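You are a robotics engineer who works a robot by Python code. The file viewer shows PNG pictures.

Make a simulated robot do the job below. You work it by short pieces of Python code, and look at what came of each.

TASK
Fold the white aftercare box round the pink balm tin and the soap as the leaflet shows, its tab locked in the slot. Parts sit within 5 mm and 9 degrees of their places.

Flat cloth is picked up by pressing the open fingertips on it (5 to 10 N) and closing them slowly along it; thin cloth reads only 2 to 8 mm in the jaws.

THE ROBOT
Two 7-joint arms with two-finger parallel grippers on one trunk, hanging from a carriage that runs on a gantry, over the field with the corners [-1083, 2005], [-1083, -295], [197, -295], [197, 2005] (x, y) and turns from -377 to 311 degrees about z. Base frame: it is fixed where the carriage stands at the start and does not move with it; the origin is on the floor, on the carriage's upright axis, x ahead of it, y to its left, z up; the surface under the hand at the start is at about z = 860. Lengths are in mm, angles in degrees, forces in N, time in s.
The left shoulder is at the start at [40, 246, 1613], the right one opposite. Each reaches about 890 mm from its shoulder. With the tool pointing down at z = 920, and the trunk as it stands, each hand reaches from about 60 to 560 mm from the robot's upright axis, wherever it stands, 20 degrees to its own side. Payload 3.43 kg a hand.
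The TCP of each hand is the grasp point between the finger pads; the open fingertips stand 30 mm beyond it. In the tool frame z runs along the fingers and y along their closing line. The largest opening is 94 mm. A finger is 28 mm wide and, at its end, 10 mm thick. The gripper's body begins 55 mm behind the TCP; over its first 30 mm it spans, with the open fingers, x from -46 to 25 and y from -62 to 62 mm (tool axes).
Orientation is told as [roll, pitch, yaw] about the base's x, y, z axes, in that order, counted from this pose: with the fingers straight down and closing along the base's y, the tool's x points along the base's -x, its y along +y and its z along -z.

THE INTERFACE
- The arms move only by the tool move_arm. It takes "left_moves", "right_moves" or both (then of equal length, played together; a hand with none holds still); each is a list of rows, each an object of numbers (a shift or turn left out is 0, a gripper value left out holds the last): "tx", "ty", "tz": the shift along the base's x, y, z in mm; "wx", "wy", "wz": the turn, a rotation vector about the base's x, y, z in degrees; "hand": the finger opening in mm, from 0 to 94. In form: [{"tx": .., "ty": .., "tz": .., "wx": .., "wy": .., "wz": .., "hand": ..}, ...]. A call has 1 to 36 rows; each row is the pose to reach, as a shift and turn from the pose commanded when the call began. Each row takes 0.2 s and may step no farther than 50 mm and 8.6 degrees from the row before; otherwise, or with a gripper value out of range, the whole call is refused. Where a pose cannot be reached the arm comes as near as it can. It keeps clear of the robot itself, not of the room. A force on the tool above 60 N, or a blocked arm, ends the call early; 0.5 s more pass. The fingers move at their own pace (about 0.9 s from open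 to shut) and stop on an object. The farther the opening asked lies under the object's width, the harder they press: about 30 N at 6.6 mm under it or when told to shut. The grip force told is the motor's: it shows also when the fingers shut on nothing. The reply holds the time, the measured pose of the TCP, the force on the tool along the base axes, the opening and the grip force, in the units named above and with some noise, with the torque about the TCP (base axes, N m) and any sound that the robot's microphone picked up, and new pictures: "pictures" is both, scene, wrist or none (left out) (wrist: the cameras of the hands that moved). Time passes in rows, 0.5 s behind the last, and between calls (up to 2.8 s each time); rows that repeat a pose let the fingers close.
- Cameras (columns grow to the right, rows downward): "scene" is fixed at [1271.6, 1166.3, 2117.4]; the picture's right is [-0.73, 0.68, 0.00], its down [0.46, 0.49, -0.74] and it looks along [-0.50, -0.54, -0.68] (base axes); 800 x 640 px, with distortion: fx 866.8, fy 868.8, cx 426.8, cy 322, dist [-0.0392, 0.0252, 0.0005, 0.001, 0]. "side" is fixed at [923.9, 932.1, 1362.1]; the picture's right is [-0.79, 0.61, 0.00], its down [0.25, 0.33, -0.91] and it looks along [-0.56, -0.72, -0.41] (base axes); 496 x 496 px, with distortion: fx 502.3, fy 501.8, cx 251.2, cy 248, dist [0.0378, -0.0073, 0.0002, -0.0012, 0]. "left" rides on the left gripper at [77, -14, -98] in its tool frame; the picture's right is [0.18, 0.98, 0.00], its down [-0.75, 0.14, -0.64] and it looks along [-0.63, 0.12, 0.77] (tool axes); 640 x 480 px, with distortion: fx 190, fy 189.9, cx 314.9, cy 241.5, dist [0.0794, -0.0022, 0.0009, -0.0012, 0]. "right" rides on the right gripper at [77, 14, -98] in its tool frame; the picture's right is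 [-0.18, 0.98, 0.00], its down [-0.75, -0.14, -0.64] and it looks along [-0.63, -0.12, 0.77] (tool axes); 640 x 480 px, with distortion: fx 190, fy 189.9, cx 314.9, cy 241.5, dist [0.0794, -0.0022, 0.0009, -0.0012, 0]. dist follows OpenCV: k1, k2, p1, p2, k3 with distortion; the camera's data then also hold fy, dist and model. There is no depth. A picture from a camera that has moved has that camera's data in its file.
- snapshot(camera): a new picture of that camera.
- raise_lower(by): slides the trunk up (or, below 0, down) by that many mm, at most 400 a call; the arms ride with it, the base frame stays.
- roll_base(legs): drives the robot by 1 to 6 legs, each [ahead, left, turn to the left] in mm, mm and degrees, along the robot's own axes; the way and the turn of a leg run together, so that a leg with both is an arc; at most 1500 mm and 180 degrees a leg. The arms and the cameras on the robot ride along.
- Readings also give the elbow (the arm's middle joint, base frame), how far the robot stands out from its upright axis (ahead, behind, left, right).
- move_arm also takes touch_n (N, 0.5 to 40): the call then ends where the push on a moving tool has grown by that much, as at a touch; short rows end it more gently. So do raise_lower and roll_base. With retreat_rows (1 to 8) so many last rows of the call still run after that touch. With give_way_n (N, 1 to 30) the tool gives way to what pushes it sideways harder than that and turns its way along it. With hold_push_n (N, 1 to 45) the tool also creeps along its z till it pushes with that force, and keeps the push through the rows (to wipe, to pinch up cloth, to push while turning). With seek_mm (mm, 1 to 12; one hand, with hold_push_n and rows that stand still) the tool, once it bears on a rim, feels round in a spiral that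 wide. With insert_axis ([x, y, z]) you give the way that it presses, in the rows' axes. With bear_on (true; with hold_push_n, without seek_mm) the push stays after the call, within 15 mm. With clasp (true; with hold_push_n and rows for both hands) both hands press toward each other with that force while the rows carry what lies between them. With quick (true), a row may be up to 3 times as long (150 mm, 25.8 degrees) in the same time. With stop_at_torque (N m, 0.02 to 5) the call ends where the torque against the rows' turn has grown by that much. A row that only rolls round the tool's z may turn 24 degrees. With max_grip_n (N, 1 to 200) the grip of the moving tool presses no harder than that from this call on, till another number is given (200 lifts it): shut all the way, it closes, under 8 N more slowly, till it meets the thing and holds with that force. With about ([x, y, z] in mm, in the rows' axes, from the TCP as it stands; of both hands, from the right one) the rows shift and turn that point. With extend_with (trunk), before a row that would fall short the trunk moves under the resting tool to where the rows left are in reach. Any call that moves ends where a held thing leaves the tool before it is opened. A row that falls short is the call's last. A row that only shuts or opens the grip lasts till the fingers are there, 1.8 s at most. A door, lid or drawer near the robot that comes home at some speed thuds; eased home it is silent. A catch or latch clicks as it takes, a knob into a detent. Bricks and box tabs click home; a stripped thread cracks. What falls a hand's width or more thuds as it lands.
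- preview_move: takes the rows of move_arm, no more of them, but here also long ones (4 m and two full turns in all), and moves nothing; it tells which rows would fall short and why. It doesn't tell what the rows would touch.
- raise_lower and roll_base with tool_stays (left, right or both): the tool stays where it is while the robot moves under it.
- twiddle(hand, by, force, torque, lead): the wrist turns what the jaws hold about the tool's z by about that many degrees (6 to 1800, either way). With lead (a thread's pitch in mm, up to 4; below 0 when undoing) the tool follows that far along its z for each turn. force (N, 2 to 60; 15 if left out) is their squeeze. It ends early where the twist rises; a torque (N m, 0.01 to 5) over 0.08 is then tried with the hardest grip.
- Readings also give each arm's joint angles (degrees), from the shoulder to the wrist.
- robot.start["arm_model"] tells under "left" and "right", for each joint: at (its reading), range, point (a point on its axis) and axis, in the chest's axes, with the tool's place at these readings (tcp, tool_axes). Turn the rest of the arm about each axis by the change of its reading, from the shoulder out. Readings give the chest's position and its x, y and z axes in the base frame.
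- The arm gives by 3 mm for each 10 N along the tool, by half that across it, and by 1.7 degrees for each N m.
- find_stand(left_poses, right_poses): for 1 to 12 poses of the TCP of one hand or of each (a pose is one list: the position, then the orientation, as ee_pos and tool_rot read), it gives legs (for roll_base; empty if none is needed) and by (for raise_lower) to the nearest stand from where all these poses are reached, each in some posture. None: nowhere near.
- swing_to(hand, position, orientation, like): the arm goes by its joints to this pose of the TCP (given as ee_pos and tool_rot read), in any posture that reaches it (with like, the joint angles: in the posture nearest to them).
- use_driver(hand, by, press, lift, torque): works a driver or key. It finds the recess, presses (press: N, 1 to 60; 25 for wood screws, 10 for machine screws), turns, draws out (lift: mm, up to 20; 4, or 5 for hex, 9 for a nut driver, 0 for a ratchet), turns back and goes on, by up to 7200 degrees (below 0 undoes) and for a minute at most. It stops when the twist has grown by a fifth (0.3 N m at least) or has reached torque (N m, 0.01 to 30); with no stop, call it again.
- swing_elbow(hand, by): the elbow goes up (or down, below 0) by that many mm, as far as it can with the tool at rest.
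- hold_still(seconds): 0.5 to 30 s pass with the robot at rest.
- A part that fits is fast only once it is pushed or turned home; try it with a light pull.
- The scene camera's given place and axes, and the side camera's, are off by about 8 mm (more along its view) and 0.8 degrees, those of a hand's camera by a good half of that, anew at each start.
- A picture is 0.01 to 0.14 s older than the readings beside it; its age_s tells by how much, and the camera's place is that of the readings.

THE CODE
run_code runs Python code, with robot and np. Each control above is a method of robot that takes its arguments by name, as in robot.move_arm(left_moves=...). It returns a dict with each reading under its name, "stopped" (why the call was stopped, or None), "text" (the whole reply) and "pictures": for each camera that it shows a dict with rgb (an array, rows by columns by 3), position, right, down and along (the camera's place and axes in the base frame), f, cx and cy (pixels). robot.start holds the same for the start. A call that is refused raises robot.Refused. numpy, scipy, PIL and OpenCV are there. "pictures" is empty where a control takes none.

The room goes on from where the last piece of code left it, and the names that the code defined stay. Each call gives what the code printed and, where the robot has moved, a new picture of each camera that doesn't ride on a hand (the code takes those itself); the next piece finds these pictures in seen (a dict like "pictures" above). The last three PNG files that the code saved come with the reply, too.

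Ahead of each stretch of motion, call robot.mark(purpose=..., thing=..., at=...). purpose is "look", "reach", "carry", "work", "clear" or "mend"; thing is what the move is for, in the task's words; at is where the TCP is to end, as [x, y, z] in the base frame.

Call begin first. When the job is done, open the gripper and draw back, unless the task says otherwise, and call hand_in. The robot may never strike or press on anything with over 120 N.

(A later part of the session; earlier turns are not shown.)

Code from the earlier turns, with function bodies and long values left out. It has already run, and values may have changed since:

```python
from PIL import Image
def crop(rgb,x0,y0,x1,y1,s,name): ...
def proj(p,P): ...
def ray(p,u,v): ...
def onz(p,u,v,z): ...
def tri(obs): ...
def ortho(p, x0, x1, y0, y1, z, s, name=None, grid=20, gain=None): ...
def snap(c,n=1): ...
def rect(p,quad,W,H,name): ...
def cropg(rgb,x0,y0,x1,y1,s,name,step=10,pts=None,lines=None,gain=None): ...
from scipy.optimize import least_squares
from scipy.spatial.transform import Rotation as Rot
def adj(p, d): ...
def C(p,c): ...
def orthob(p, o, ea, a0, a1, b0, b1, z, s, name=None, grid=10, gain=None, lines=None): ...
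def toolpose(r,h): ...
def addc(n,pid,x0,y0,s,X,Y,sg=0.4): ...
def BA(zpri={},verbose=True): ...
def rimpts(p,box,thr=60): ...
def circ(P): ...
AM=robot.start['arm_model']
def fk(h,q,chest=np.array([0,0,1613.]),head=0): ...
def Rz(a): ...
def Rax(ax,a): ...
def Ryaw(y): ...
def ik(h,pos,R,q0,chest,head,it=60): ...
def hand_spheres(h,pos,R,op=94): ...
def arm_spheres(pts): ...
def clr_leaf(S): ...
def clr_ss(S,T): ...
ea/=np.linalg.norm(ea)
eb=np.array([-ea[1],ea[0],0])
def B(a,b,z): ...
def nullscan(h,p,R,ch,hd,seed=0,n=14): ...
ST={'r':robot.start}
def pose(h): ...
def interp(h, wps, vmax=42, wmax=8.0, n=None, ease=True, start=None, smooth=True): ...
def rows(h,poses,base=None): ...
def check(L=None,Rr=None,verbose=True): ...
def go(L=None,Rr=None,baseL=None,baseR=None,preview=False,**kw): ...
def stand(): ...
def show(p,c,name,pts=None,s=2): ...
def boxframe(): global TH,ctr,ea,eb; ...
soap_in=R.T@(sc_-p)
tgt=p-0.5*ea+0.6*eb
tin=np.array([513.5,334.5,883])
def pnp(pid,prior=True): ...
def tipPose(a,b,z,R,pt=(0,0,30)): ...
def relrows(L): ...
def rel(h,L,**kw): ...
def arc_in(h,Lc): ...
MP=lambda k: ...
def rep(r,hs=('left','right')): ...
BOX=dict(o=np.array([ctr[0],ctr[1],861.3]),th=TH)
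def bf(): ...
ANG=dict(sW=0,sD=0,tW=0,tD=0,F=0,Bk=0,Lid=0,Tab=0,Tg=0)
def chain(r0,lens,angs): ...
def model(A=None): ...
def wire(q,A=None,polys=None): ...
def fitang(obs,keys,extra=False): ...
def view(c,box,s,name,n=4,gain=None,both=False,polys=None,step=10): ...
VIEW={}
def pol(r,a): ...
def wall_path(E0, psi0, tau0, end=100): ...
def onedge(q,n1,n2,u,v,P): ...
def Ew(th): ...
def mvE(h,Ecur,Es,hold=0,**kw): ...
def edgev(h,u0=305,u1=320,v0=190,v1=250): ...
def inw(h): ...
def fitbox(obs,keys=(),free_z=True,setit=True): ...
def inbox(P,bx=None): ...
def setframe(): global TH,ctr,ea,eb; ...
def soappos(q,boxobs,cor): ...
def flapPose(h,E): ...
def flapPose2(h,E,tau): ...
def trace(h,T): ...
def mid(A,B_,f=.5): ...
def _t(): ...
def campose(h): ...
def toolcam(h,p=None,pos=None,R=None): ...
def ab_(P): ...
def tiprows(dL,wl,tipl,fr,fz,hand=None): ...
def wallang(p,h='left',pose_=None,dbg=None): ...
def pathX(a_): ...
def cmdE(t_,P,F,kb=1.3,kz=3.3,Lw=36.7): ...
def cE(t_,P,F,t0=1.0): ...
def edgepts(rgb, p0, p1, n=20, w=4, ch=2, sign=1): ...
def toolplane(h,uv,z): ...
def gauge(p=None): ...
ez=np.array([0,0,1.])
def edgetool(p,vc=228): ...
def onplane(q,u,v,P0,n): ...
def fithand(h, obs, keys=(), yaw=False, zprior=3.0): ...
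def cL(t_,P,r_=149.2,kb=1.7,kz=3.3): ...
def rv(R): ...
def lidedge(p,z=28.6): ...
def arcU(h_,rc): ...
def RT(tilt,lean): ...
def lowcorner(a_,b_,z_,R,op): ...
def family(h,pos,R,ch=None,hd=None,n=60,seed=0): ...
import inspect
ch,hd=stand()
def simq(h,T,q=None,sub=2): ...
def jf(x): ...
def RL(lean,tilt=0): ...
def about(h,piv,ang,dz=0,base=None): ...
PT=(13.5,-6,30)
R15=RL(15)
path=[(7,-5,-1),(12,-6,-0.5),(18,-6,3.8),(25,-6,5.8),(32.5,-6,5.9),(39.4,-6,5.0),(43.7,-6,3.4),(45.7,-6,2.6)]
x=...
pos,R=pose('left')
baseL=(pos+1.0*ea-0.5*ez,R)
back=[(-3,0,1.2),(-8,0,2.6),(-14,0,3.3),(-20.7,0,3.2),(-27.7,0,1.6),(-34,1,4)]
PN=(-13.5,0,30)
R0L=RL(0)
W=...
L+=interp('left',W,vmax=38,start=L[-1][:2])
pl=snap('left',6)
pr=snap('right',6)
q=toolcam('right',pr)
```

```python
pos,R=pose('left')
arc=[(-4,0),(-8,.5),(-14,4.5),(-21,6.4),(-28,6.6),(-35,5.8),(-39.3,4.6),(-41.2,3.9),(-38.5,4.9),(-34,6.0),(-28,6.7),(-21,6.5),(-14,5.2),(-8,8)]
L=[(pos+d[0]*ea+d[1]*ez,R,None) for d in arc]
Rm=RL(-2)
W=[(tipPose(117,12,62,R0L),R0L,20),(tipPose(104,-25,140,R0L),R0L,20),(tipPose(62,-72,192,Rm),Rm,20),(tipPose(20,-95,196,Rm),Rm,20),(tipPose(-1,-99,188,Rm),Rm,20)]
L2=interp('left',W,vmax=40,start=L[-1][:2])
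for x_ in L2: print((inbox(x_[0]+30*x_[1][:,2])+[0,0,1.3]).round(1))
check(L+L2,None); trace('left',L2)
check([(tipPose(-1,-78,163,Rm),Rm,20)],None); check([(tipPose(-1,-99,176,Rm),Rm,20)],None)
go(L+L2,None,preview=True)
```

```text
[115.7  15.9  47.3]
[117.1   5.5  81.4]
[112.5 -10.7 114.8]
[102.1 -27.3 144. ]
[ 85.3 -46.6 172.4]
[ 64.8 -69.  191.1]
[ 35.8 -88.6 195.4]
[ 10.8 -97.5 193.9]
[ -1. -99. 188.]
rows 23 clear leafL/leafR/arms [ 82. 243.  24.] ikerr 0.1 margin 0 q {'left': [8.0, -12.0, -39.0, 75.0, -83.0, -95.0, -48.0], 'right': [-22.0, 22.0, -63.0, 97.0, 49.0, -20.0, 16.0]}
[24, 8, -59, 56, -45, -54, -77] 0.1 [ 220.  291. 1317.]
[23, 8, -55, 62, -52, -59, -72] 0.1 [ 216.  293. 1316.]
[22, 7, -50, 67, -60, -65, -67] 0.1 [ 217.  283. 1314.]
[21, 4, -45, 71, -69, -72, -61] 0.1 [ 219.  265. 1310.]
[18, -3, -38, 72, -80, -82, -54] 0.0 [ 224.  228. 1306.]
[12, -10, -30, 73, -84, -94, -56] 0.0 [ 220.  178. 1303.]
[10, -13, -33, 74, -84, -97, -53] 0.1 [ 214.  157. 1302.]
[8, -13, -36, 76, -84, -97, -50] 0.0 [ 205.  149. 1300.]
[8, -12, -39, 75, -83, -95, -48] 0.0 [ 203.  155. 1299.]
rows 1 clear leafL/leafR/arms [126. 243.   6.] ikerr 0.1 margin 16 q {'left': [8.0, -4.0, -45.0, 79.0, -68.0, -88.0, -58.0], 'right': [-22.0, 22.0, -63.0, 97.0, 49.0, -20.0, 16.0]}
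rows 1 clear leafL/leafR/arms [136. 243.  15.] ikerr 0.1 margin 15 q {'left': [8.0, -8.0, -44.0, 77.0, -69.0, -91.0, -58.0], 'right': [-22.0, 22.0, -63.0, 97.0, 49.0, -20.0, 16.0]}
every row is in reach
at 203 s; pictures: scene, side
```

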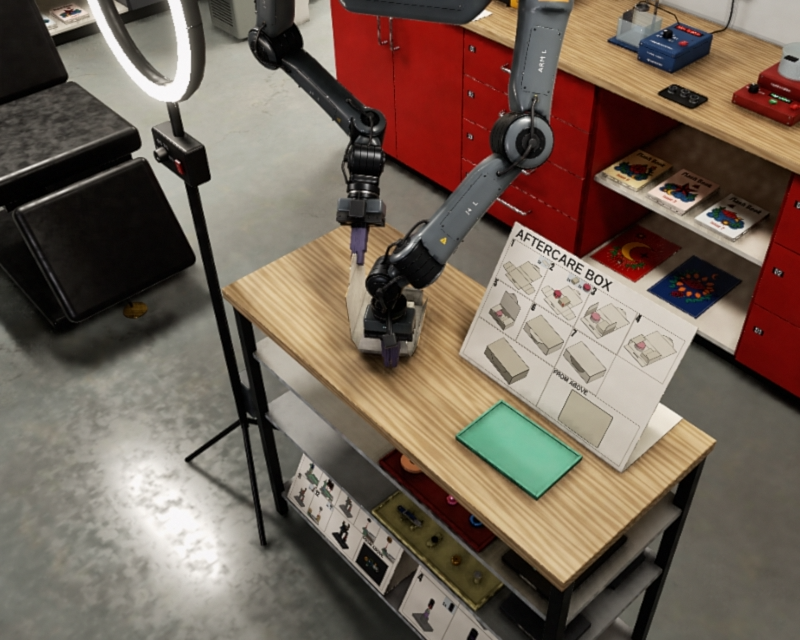

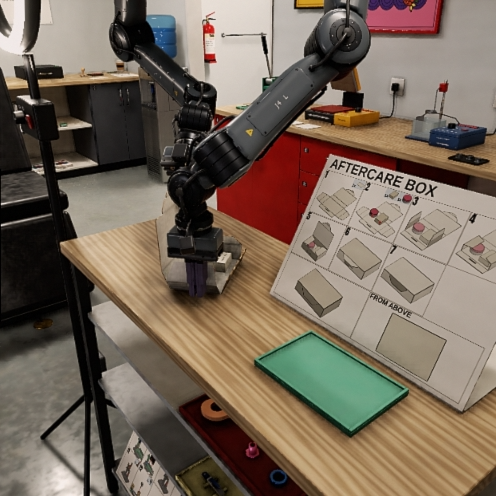

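```python
pR,RR=pose('right')
def lidframe(be,de,off=(0,0)):
    c=chain(54.8,[38.5],[be]); h=np.array([-c[1][0],c[1][1]]); return B(0,h[0]-off[0],h[1]+1.3-off[1]),be+de
B0,D0=68.3,19.3
OFFR2=(1.5,2.5)
def rpose(be,de,dz=0):
    h0,l0=lidframe(B0,D0,OFFR2); h1,l1=lidframe(be,de,OFFR2); Q=Rax(ea,-(l1-l0)); return (h1+Q@(pR-h0)+dz*ez,Q@RR)
seq=[(72,19.5),(78,19.5),(84,20),(88,22),(90,25),(90,30),(90,35),(90,40),(90,45),(90,50),(90,55)]
T=[rpose(*s_) for s_ in seq]; o=simq('right',T)
for s_,x_,t in zip(seq,o,T):
    print(s_,x_[0].round(),round(x_[1],1),x_[2].round(), 'leaf',round(clr_leaf(np.vstack([hand_spheres('right',t[0],t[1],2)]))))
qL0=simq('left',L)[-1][0]
for be,de in((78,19.5),(84,20),(88,22),(90,25)):
  for tilt in(0,8):
    P=model(dict(Bk=be,Lid=de)); c=(P['tg0S']+P['tg0T'])/2; Rm=RL(be+de-90,tilt); Rn=RL(be+de-90)
    u=-Rn[:,2]; n_=-Rn[:,1]
    tp=lambda dn,du,a_=0:(c+dn*n_+du*u+a_*ea-30*Rm[:,2],Rm,20)
    W=[(tipPose(117,12,62,R0L),R0L,20),(tipPose(104,0,140,R0L),R0L,20),tp(-10,20,60),tp(-24,14),tp(-24,3),tp(-4,3),tp(-4,-10)]
    T=interp('left',W,vmax=40,start=L[-1][:2],n=20); ST0=ST['r']
    q=qL0.copy(); mm=1e9
    for x_ in T:
        q,e,pts=ik('left',x_[0],x_[1],q,ch,hd,25); rg=np.array(AM['left']['range']); mm=min(mm,np.minimum(q-rg[:,0],rg[:,1]-q).min())
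    tr=rpose(be,de); SL=np.vstack([arm_spheres(pts),hand_spheres('left',T[-1][0],Rm,20)])
    print(be,de,tilt,q.round(),'marg',round(mm),'leaf',round(clr_leaf(SL)),'hands',round(clr_ss(SL,hand_spheres('right',tr[0],tr[1],2))))
```

```text
(72, 19.5) [-22.  19. -64.  96.  53. -20.  10.] 0.0 [ 296. -356. 1309.] leaf 229
(78, 19.5) [-21.  13. -65.  91.  60. -20.   2.] 0.0 [ 279. -328. 1302.] leaf 208
(84, 20) [-21.   7. -67.  85.  66. -18.  -5.] 0.0 [ 262. -296. 1298.] leaf 187
(88, 22) [-20.   1. -67.  78.  70. -15.  -9.] 0.0 [ 248. -264. 1297.] leaf 168
(90, 25) [-19.  -3. -67.  71.  74. -13. -12.] 0.0 [ 238. -236. 1298.] leaf 155
(90, 30) [-18.  -9. -67.  62.  76. -10. -13.] 0.0 [ 228. -207. 1302.] leaf 144
(90, 35) [-17. -14. -65.  52.  79.  -7. -13.] 0.0 [ 220. -173. 1310.] leaf 135
(90, 40) [-15. -22. -62.  37.  81.  -2. -11.] 0.0 [ 216. -128. 1323.] leaf 127
(90, 45) [-16. -23. -38.  29.  76.  23. -18.] 137.8 [ 220. -129. 1321.] leaf 121
(90, 50) [-18. -23. -15.  33.  63.  45. -35.] 231.2 [ 218. -142. 1318.] leaf 113
(90, 55) [-17. -23.  -1.  32.  54.  59. -48.] 295.5 [ 230. -144. 1312.] leaf 105
78 19.5 0 [ 10.   8. -51.  90. -70. -72. -50.] marg 0 leaf 106 hands 8
78 19.5 8 [  2.  -5. -27.  83. -82. -83. -63.] marg 0 leaf 129 hands 9
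84 20 0 [  5.  15. -48.  97. -59. -65. -63.] marg 4 leaf 97 hands 8
84 20 8 [ 11.  12. -47.  90. -76. -58. -51.] marg 0 leaf 99 hands 9
88 22 0 [  1.  20. -45. 101. -52. -57. -72.] marg 10 leaf 89 hands 8
88 22 8 [ -1.  10. -31.  93. -72. -60. -70.] marg 0 leaf 89 hands 9
90 25 0 [ -3.  24. -42. 102. -48. -50. -77.] marg 13 leaf 78 hands 8
90 25 8 [ -2.  15. -31.  95. -67. -51. -74.] marg 5 leaf 76 hands 9
at 203 s; pictures: none, as the robot has not moved
```

```python
BE,DE=90,23
P=model(dict(Bk=BE,Lid=DE)); cT=(P['tg0S']+P['tg0T'])/2; Rm=RL(BE+DE-90); uT=-Rm[:,2]; nT=-Rm[:,1]
tp=lambda dn,du,a_=0:(cT+dn*nT+du*uT+a_*ea-30*Rm[:,2],Rm,20)
W=[(tipPose(126,16,62,R0L),R0L,20),(tipPose(128,4,130,RL(9)),RL(9),20),(tipPose(100,-12,178,RL(17)),RL(17),20),tp(-24,22,45),tp(-25,15,-1)]
L2=interp('left',W,vmax=40,start=L[-1][:2])
fr=[.06,.2,.38,.58,.78,.93,1.]
Rr=[(pR,RR)]*(len(L)+1)+[rpose(B0+(BE-B0)*f,D0+(DE-D0)*f*f) for f in fr]
print(len(L),len(L2),len(Rr))
for x_ in L2: print((inbox(x_[0]+30*x_[1][:,2])+[0,0,1.3]).round(1))
check(L+L2,Rr); trace('left',L2)
go(L+L2+[tp(-25,3,-1),tp(-4,3,-1),tp(-4,-10,-1)],Rr,preview=True)
```

```text
14 9 22
[121.2  17.9  45.3]
[127.7  13.1  78.7]
[128.8   6.8 114.1]
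[123.   -0.3 147.6]
[102.1 -11.2 176.4]
[ 72.3 -14.2 191.3]
[ 36.8 -14.7 196.3]
[ 11.1 -16.7 193.6]
[ -1.  -18.  190.4]
rows 23 clear leafL/leafR/arms [ 82. 160.  25.] ikerr 0.1 margin 11 q {'left': [2.0, 23.0, -45.0, 106.0, -57.0, -55.0, -64.0], 'right': [-19.0, -2.0, -68.0, 73.0, 73.0, -14.0, -11.0]}
[25, 8, -59, 55, -45, -53, -78] 0.1 [ 223.  292. 1319.]
[24, 10, -54, 62, -51, -56, -74] 0.1 [ 213.  303. 1318.]
[22, 13, -49, 71, -58, -56, -70] 0.1 [ 196.  312. 1316.]
[20, 15, -45, 79, -64, -55, -66] 0.0 [ 179.  317. 1313.]
[16, 16, -42, 88, -68, -54, -62] 0.0 [ 157.  316. 1308.]
[11, 19, -42, 96, -67, -53, -60] 0.0 [ 128.  316. 1303.]
[6, 22, -42, 102, -63, -52, -62] 0.1 [  94.  314. 1301.]
[3, 22, -44, 105, -59, -54, -63] 0.0 [  78.  309. 1300.]
[2, 23, -45, 106, -57, -55, -64] 0.0 [  70.  307. 1300.]
every row is in reach
at 203 s; pictures: scene, side
```

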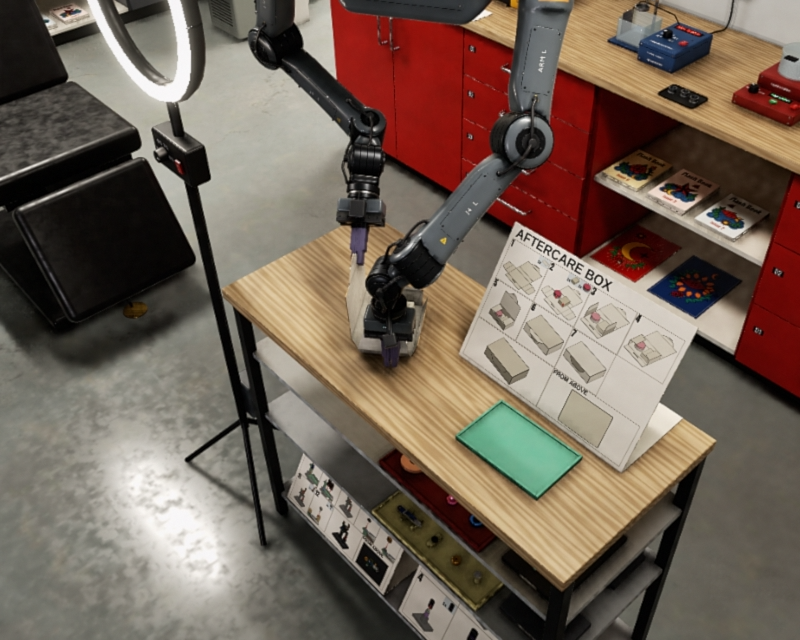

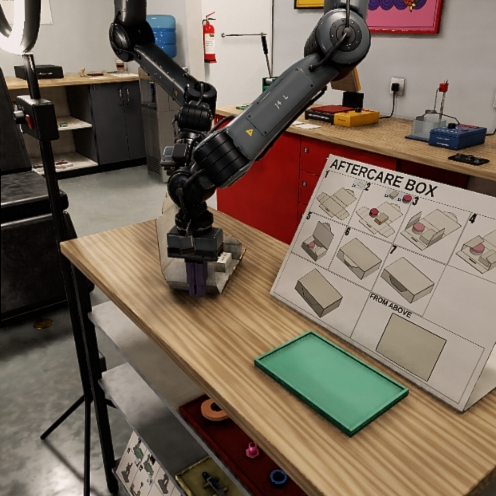

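```python
robot.mark(purpose='work',thing='tin-side wall of the aftercare box',at=[float(v) for v in L[7][0]])
r=go(L[:8],None)
ANG.update(tW=118,tD=68)
pr=snap('right',6); q=toolcam('right',pr); Image.fromarray(cropg(pr['rgb'],290,0,470,170,6,None,step=10,lines=wire(q,None,None))).save('v_r.png')
view('side',(150,220,270,310),7,'v_side.png',n=6)
```

```text
t 205.3 stopped: None
 left: pos[460.7 175.4 915.1] rot[0.3, 0.1, -140.6] tip_abz[80.7 19.2 25.1] F_abz[1.05 0.82 1.  ] T[0.04, -0.05, 0.0] open 3.7 grip 0.1 q[20, 9, -61, 58, -39, -53, -79]
["left joints allow a turn about the tool's z of: [170.0, -160.0]"]
at 205 s; pictures: scene, side, v_r.png, v_side.png
```

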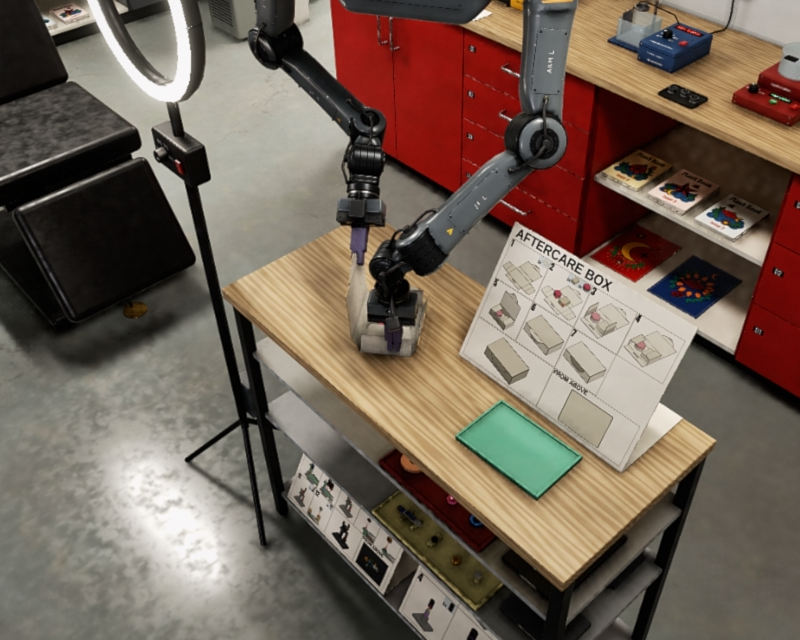

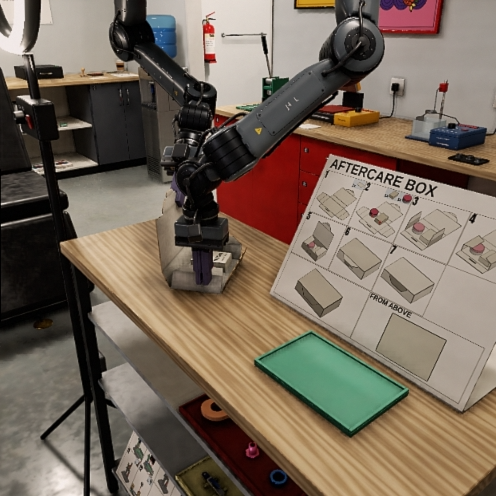

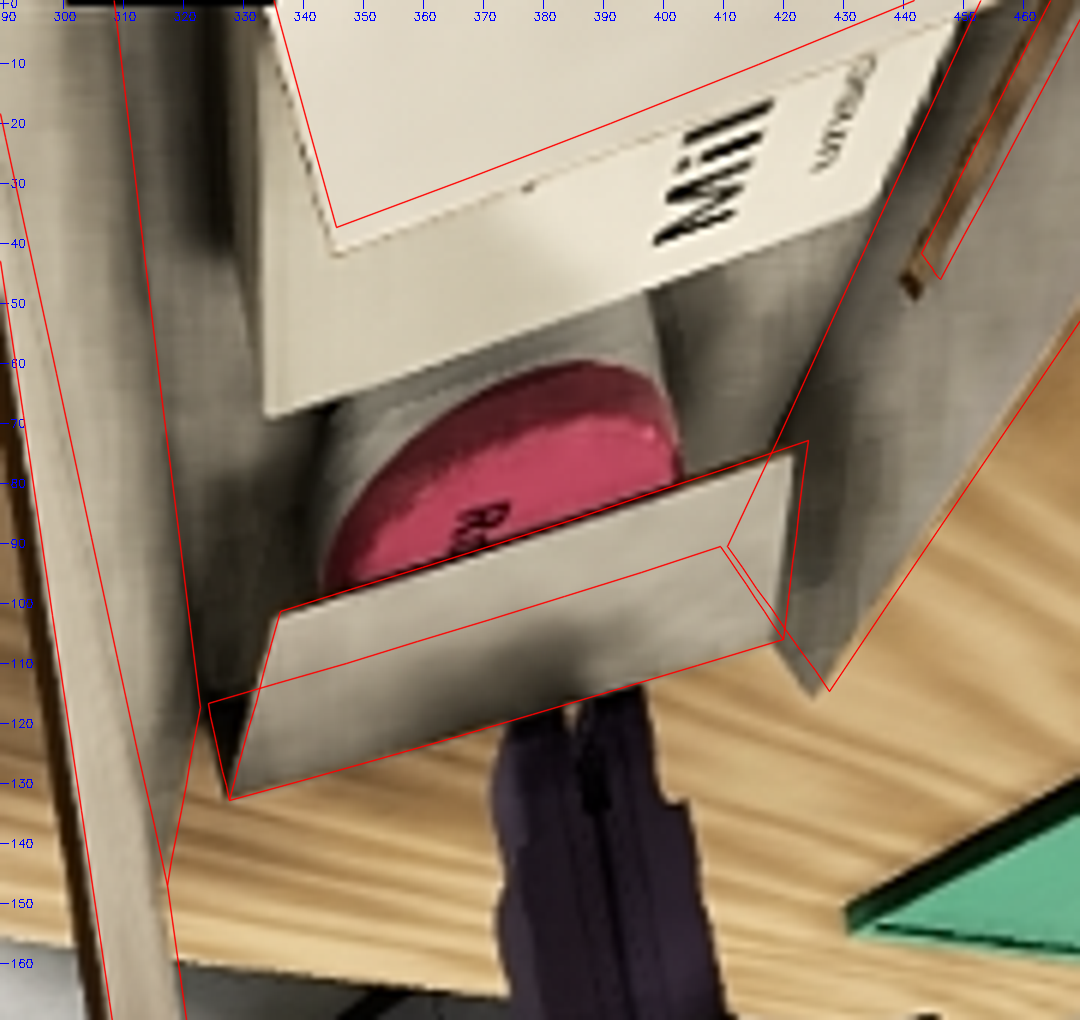

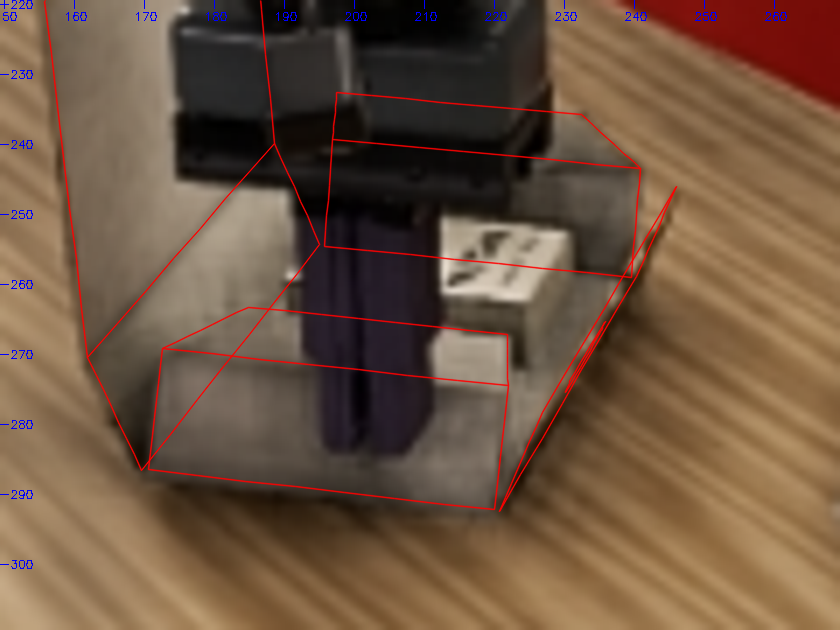

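```python
x=fithand('right',[('t0B',323.8,117.3),('f1T',425,115.8),('slhiT',442,49.3),('t1B',327.5,132.5),('t1F',418.7,107.5),('t2B',335.6,101.5),('t2F',421.7,75.3)],('tW','tD','F'),yaw=True,zprior=2.5)
pos,R=pose('right'); qR=toolcam('right',pr,pos+x[0]*ea+x[1]*eb+x[2]*ez,Rax(ez,x[3])@R)
for z in(17,25.3): print(z,[inbox(onz(qR,u,v,860+z)).round(1) for u,v in((387,63.5),(387,59.6))])
th=np.radians(np.arange(0,361,6))
def circ(a_,b_,z,r=29.25): return np.array([proj(qR,B(a_+r*np.cos(t),b_+r*np.sin(t),z)) for t in th])
im=cropg(pr['rgb'],330,45,420,110,11,None,step=5,lines=[circ(37,-1,25.3)])
Image.fromarray(im).save('v_r.png')
print([inbox(onz(qR,u,v,860+23.8)).round(1) for u,v in((333.7,69.3),(434.5,33.8))])
```

```text
right offset [-3.8 -0.5  2.1  0.3] true tip [-31.  -74.9 147.4] {'tW': np.float64(118.3), 'tD': np.float64(67.7), 'F': np.float64(69.0)} res [ 0.  -0.1 -0.1  0.3  0.6  0.1 -0.1  0.5 -0.9 -0.5  0.3  0.5 -0.  -0.5]
17 [array([11.9,  8.7, 15.7]), array([ 8.1,  7.7, 15.7])]
25.3 [array([ 2.1,  4.9, 24. ]), array([-1.5,  3.9, 24. ])]
[array([ -7.3, -41.7,  22.5]), array([-7.2, 38.4, 22.5])]
at 205 s; pictures: v_r.png
```

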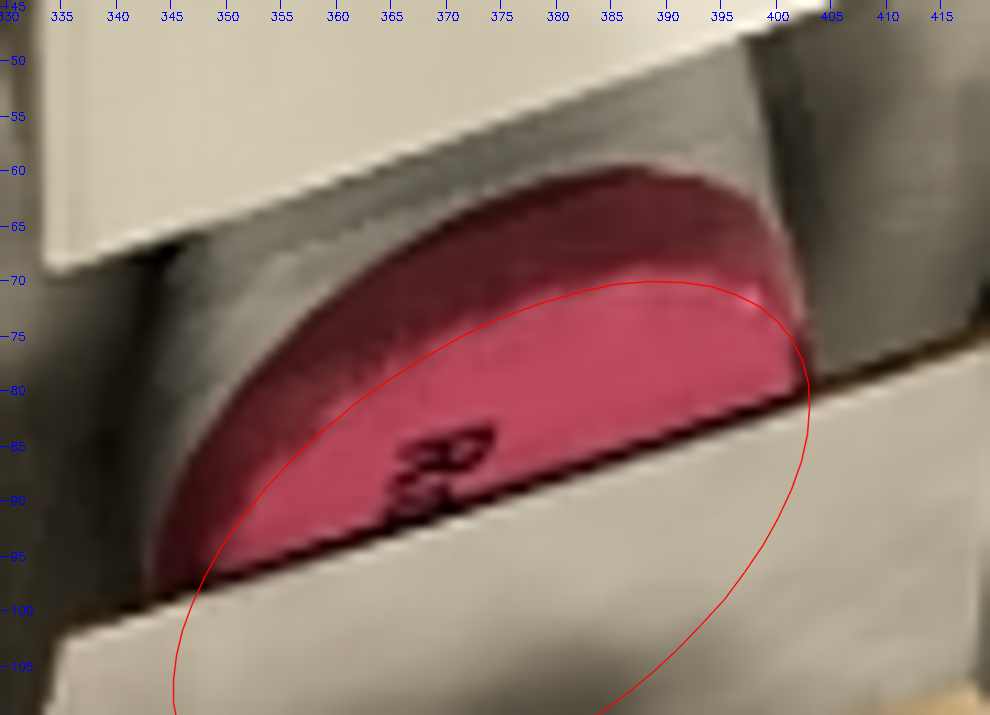

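```python
robot.mark(purpose='clear',thing='tin-side wall of the aftercare box',at=[float(v) for v in L2[2][0]])
r=go(L[8:]+L2[:3],None,baseL=L[7][:2])
ANG.update(tW=66,tD=68)
pr=snap('right',8); Image.fromarray(cropg(pr['rgb'],310,20,460,170,7,None,step=10)).save('v_r.png')
view('scene',(350,275,430,360),12,'v_scene.png',n=12,step=5)
view('side',(155,225,255,300),9,'v_side.png',n=12,step=5)
```

```text
t 207.6 stopped: None
 left: pos[ 507.   196.9 1004.4] rot[6.6, 0.3, -141.1] tip_abz[130.3   3.4 114.6] F_abz[-0.26 -0.95  0.5 ] T[0.01, -0.01, 0.02] open 19.9 grip 0.0 q[22, 12, -49, 71, -58, -57, -71]
["left joints allow a turn about the tool's z of: [170.0, -190.0]"]
at 208 s; pictures: scene, side, v_r.png, v_scene.png, v_side.png
```

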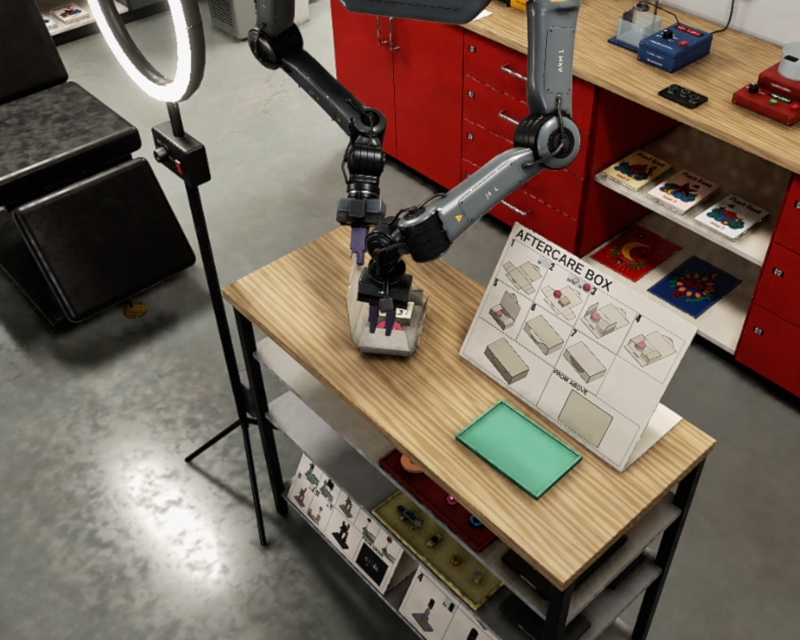

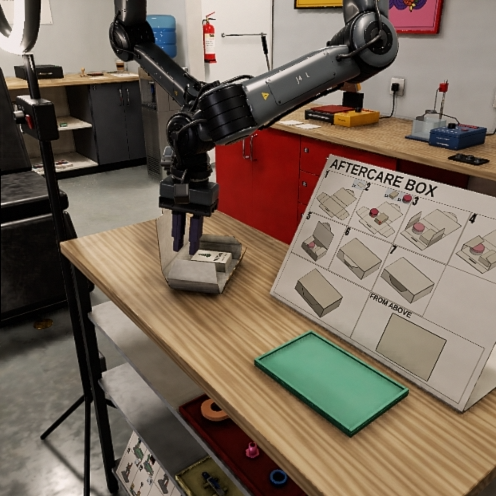

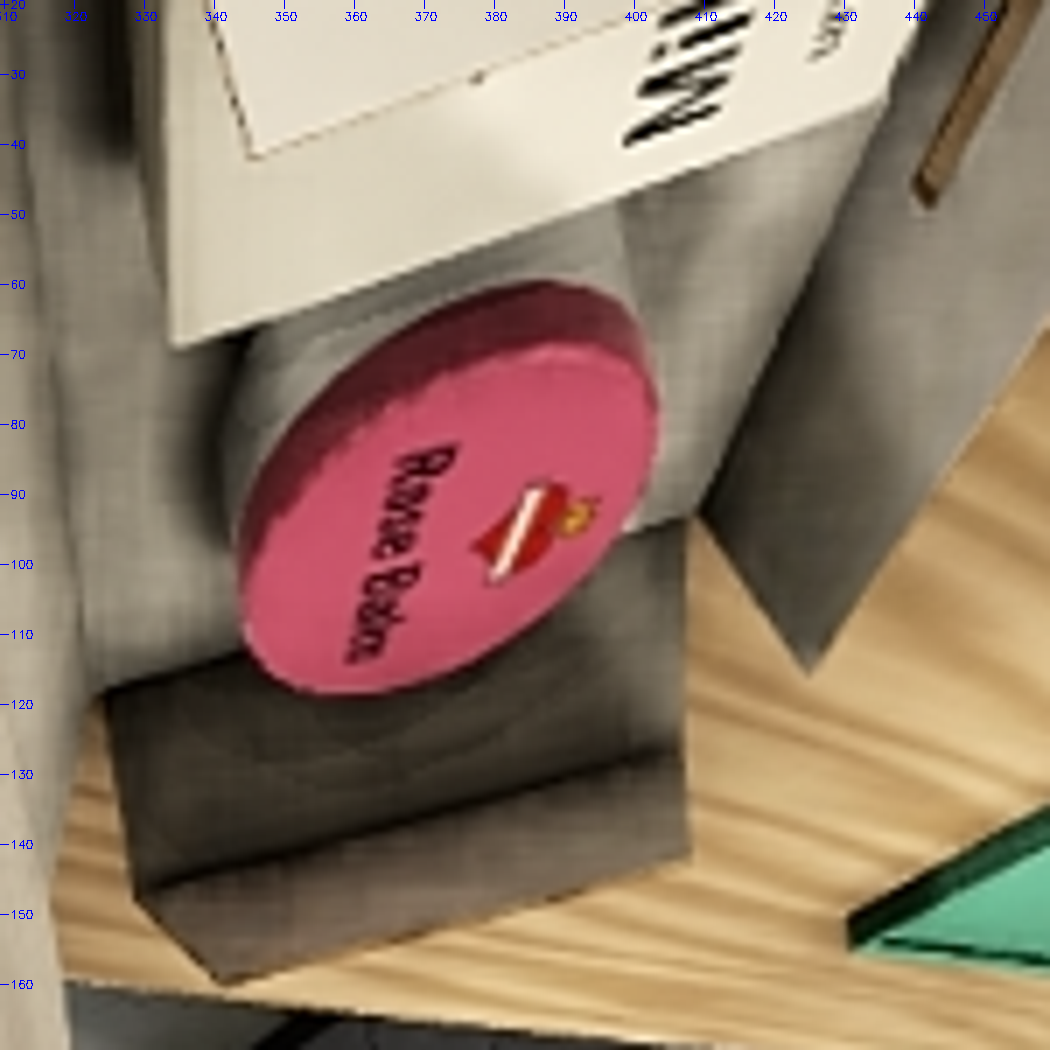

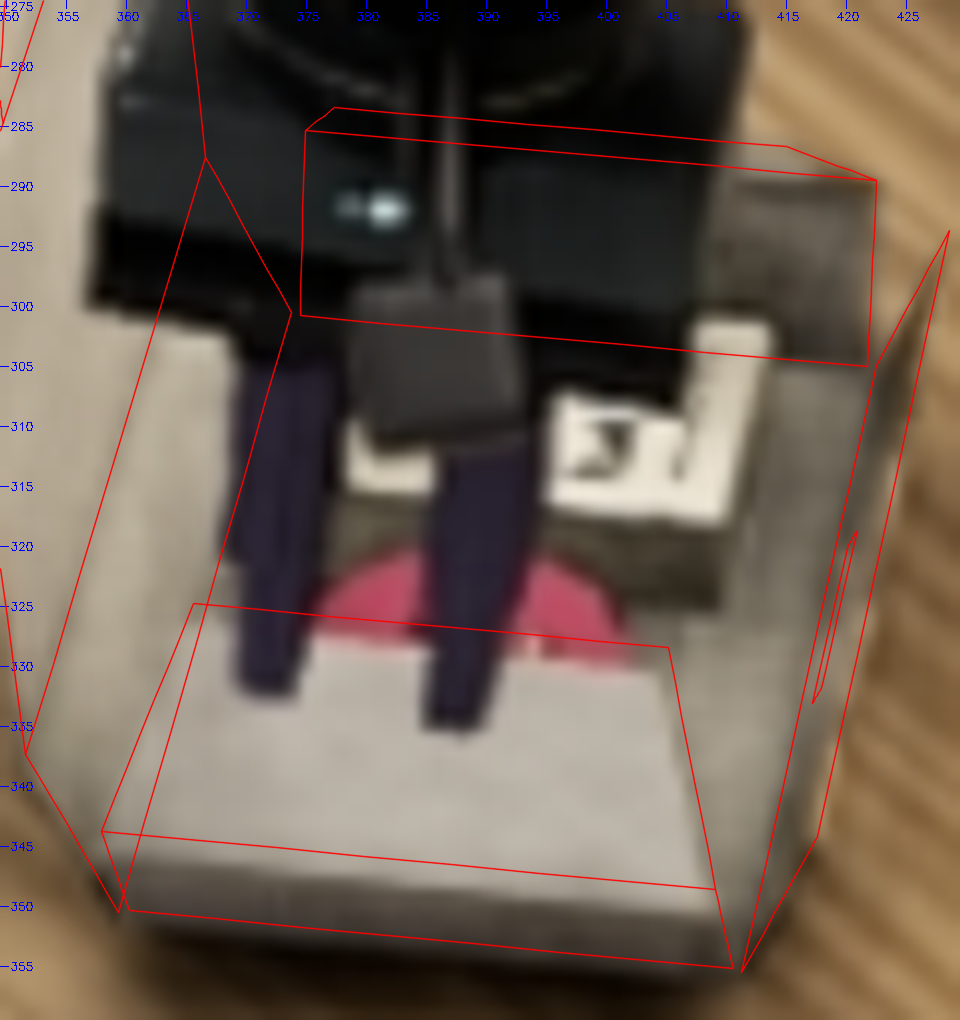

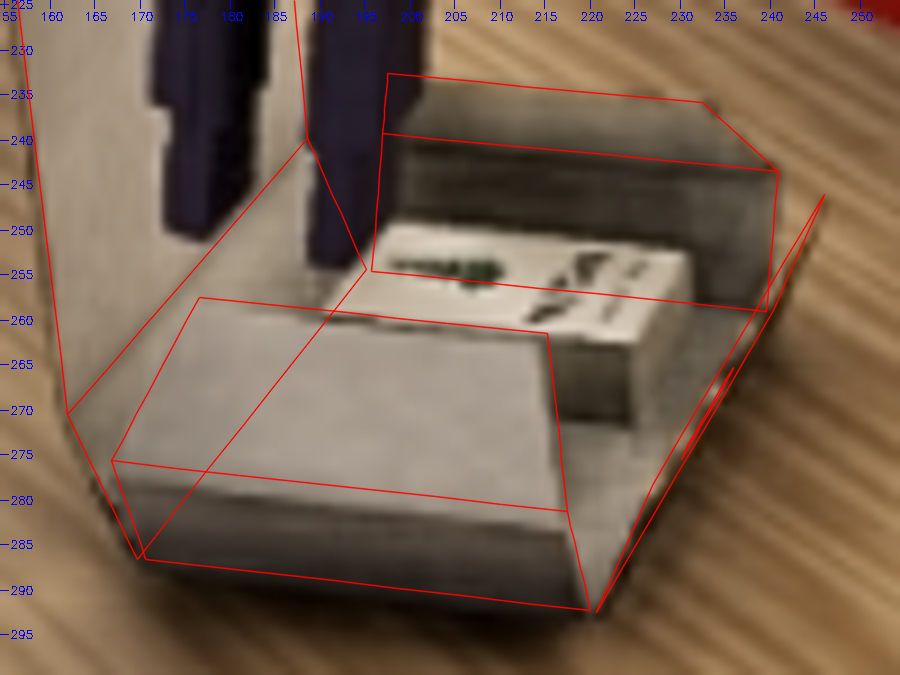

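```python
O={'right':[('t0B',324,118.7),('t0F',407.7,93.2),('t1B',329,148),('t1F',406.3,126.3),('t2B',341.2,160.2),('t2F',408.2,142),('f1T',425,115.8),('s2B',345.7,42.2),('soRT',334.3,69.3),('soFT',435.5,33.5)],
'scene':[('t2F',404.3,330.3),('t1F',408.8,350.5),('t1B',358,345.7),('s1F',422.7,289.5),('s2F',415,286),('soFS',413.5,301.5),('soFT',410,318.3)],
'side':[('t2F',214.3,262.3),('t1F',217,283),('t1B',166.3,277.5),('t0F',220.3,292.5),('s2F',232.8,235.7),('s1F',241,243.7),('soFS',231,252.4),('soFT',224.8,262.5),('soRS',197.8,249.2)]}
tinpts=[(387,68.5),(403.0,80),(398.3,95),(375,115.5),(357,118.7),(344.5,108),(355,84.5)]
keys=['sW','sD','tW','tD','F']; BOX0=dict(o=BOX['o'].copy(),th=BOX['th'])
def jf(x):
    BOX['o']=BOX0['o']+x[5]*ea+x[6]*eb; BOX['th']=BOX0['th']+x[7]
    P=model(dict(zip(keys,x[:5]))); o,xa,xb=bf(); W=lambda a,b,z:o+a*xa+b*xb+z*ez
    for n,sa,sb in(('soRT',1,-1),('soFT',1,1),('soFS',-1,1),('soRS',-1,-1)): P[n]=W(x[8]+26.5*sa,x[9]+39.8*sb,22.5)
    res=[]
    for i,c in enumerate(O):
        d=x[12+3*i:15+3*i]
        if c=='right':
            pos,R=pose(c); q=toolcam(c,None,pos+d[0]*ea+d[1]*eb+d[2]*ez,Rot.from_rotvec(np.radians(x[21:24])).as_matrix()@R); sg=3; w=0.5
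            res.append([(np.hypot(*(inbox(onz(q,u,v,885.3))[:2]-x[10:12]))-28.7)/0.7 for u,v in tinpts])
        else: q=dict(VIEW[c]); q['position']=q['position']+d[0]*ea+d[1]*eb+d[2]*ez; sg=0.5; w=0.5
        res+=[(proj(q,P[n])-[u,v])/w for n,u,v in O[c]]+[d/sg]
    res.append(x[21:24]/0.6)
    return np.concatenate(res)
s=least_squares(jf,np.r_[[ANG[k] for k in keys],0,0,0,-38,0,37,0,np.zeros(12)]); jf(s.x)
print(dict(zip(keys,s.x[:5].round(1))),'box',s.x[5:8].round(1),'soap',s.x[8:10].round(1),'tin',s.x[10:12].round(1),s.x[12:].round(1)); print(s.fun.round(1))
print(np.sqrt(np.diag(np.linalg.inv(s.jac.T@s.jac)))[:12].round(1))
ANG.update(dict(zip(keys,s.x[:5]))); P=model()
for n in('t2B','s2B'): print(n,(inbox(P[n])+[0,0,1.3]).round(1))
BOXFIT=dict(o=BOX['o'].copy(),th=BOX['th']); BOX.update(o=BOX0['o'].copy(),th=BOX0['th'])
p=snap('side',12); Image.fromarray(cropg(p['rgb'],265,150,496,420,4.5,None,step=20)).save('v_side.png')
```

```text
{'sW': np.float64(71.2), 'sD': np.float64(61.2), 'tW': np.float64(57.4), 'tD': np.float64(70.3), 'F': np.float64(69.3)} box [-1.9 -0.  -0.1] soap [-33.1  -1.3] tin [36.1 -1.7] [-1.8 -0.7  1.2  0.1  0.  -0.1 -0.  -0.  -0.  -0.3  0.8  0.3]
[ 1.3  0.6  1.3  2.8  0.4  0.9  2.7 -0.6 -0.7  0.5 -1.1 -0.7  1.3  0.6
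  1.8  0.2 -0.5  0.1  0.6  1.1  1.6  0.  -0.  -0.2  0.1 -0.5 -0.7 -0.6
 -0.2  0.4  0.5  0.1  0.  -0.  -0.7 -0.4 -0.4 -0.5 -0.   0.5  0.7  1.
 -0.  -0.2  0.1  0.1 -0.1  0.1  0.8  0.   0.2  0.  -0.2 -0.1 -1.3 -0.4
 -0.6 -0.1 -1.   0.6  0.8  0.   0.8 -0.1  0.5 -0.  -0.  -0.  -0.4  1.3
  0.4]
[1.7 2.1 1.2 1.2 1.1 1.1 0.5 0.2 0.9 0.3 0.7 0.4]
t2B [ 74.2 -41.   63.3]
s2B [-63.9 -41.   64.9]
at 208 s; pictures: v_side.png
```

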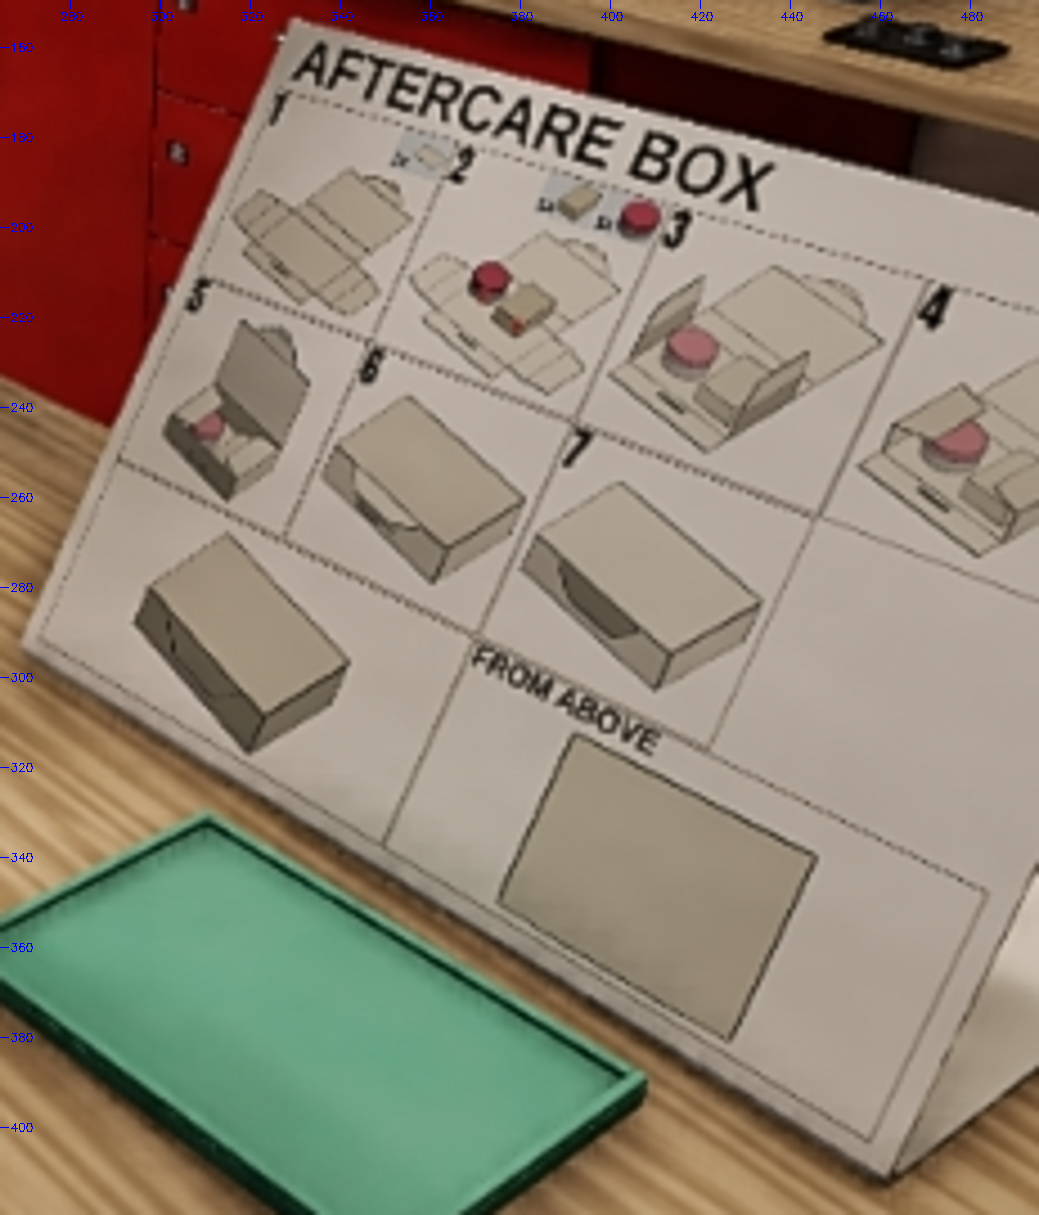

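```python
import types,os
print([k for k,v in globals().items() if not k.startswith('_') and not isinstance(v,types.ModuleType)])
print(sorted(os.listdir('.'),key=os.path.getmtime))
pl=snap('left',8); q=toolcam('left',pl); Image.fromarray(cropg(pl['rgb'],230,120,430,300,6,None,step=10)).save('v_l.png')
```

```text
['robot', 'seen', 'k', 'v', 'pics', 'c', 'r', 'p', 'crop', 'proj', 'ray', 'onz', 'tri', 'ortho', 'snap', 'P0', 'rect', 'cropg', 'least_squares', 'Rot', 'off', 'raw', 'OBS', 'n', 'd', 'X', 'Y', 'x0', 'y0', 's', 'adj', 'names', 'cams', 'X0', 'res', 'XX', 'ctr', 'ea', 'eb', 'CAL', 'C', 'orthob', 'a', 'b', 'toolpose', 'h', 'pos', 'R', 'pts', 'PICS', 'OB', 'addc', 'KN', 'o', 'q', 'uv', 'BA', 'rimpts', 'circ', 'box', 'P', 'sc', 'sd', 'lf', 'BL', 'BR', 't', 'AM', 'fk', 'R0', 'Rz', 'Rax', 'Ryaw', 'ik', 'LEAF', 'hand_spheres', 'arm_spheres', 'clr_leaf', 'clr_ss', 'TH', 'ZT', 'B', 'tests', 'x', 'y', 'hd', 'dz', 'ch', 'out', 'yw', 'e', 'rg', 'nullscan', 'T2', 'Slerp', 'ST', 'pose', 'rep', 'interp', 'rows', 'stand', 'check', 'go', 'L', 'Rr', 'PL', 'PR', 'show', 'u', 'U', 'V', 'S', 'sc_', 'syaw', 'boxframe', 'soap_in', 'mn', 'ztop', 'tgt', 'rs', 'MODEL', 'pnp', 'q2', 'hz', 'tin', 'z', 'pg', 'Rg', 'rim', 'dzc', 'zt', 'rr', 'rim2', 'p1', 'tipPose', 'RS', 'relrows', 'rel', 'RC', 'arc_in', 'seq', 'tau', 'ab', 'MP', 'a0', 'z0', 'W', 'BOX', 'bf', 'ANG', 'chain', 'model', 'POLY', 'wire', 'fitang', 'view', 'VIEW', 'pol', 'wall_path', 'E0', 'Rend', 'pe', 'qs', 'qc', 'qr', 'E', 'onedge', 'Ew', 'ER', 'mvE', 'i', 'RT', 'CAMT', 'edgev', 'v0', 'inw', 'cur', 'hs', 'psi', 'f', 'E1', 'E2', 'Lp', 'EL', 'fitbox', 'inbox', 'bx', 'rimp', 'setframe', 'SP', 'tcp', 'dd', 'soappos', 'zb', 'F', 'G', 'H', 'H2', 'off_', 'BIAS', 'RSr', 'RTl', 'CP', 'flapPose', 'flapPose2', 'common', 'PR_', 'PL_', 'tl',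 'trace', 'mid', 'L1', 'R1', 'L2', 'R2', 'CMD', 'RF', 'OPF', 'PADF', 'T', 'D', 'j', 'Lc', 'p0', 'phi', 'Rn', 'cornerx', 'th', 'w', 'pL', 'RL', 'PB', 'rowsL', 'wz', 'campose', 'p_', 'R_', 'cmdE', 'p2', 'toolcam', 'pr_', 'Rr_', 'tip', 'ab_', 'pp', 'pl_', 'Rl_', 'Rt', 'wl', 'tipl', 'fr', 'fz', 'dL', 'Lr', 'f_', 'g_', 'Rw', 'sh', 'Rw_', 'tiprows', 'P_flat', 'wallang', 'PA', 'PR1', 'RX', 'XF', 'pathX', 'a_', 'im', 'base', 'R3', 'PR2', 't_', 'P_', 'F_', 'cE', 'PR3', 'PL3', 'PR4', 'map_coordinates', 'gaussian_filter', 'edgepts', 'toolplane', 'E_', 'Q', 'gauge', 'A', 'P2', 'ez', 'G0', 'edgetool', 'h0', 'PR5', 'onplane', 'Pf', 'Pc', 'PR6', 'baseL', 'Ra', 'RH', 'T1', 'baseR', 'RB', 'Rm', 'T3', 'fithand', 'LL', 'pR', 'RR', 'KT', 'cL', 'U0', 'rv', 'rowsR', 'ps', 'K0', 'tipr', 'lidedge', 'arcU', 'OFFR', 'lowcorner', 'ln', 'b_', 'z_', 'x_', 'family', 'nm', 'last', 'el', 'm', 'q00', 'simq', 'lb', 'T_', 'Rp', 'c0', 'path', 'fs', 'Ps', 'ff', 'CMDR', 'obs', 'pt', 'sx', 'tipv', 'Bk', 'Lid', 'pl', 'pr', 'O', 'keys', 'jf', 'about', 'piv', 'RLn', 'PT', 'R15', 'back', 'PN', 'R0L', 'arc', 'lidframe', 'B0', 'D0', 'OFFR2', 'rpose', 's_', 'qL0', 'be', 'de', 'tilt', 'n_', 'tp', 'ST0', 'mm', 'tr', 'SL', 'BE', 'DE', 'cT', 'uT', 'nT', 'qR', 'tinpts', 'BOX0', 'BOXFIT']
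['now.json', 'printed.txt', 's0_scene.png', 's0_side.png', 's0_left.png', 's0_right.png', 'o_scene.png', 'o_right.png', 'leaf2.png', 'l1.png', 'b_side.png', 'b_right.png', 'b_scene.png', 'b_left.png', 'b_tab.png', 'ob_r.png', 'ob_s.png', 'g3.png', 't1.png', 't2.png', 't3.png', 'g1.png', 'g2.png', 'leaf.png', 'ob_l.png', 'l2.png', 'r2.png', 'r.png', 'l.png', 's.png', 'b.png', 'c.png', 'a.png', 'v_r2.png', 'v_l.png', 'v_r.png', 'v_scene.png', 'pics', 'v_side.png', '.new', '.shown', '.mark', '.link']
at 208 s; pictures: v_l.png
```

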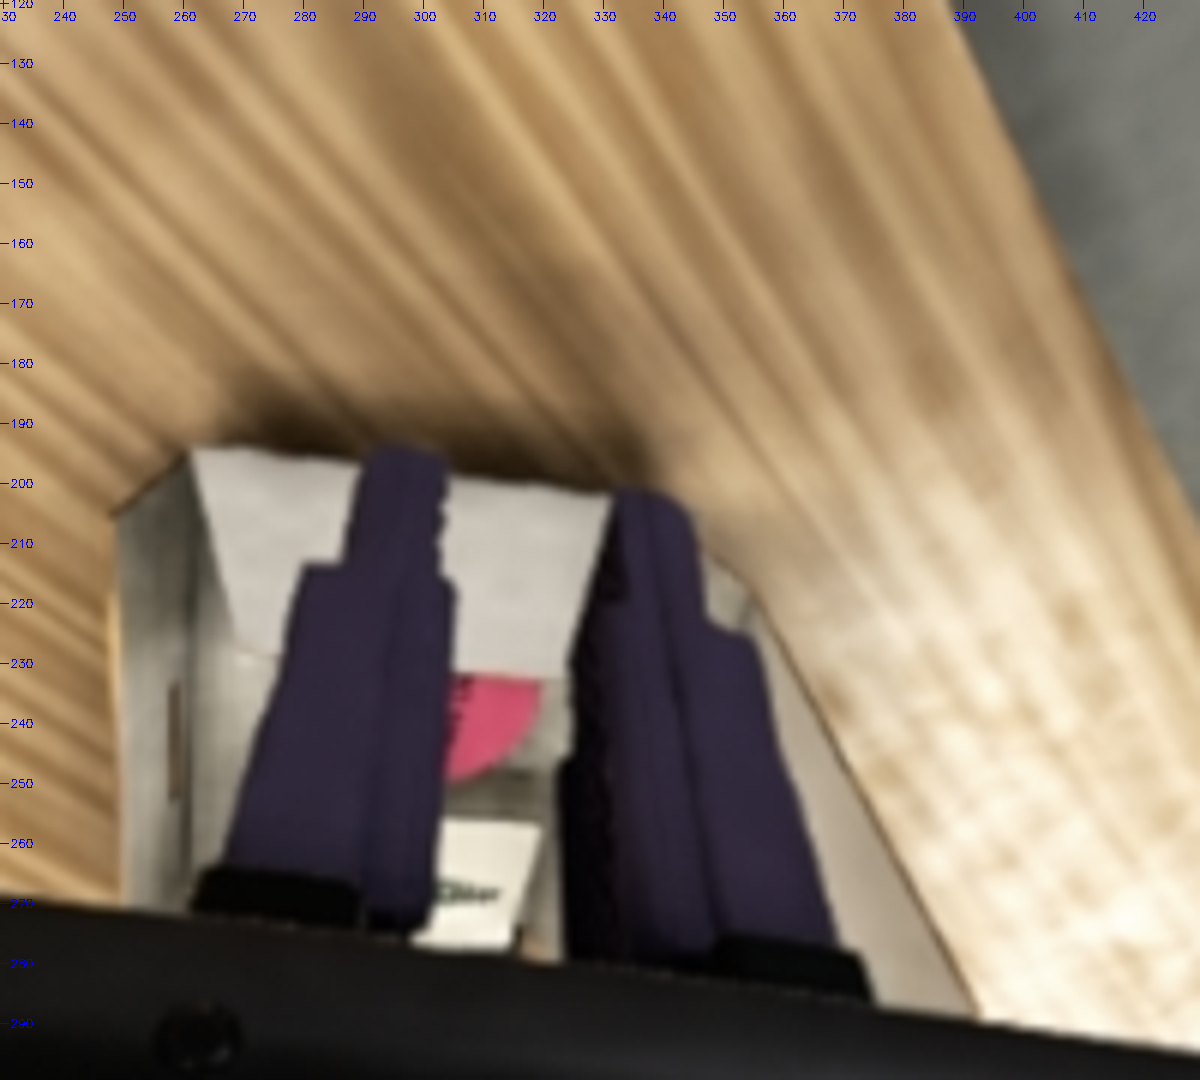

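```python
print('tgt',tgt); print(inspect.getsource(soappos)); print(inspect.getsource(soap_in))
Image.open('leaf.png').save('v_leaf.png'); Image.open('leaf2.png').save('v_leaf2.png'); print(Image.open('leaf.png').size)
Image.fromarray(cropg(pl['rgb'],240,185,365,285,10,None,step=5)).save('v_l.png')
```

```text
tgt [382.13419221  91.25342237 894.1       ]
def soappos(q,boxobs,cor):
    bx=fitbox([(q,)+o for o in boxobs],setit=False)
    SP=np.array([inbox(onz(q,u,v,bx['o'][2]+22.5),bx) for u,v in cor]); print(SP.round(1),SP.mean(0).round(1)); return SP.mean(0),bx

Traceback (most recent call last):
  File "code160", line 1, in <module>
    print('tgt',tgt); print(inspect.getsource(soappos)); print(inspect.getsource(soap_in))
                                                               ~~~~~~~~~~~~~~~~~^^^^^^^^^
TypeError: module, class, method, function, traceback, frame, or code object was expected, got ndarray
at 208 s; pictures: none, as the robot has not moved
```

```python
print(soap_in, tin)
Image.open('leaf.png').save('v_leaf.png'); Image.open('leaf2.png').save('v_leaf2.png'); print(Image.open('leaf.png').size)
Image.fromarray(cropg(pl['rgb'],240,185,365,285,10,None,step=5)).save('v_l.png')
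```

```text
[-0.43968471  1.65954002 12.15120672] [513.5 334.5 883. ]
(1300, 900)
at 208 s; pictures: v_leaf.png, v_leaf2.png, v_l.png
```

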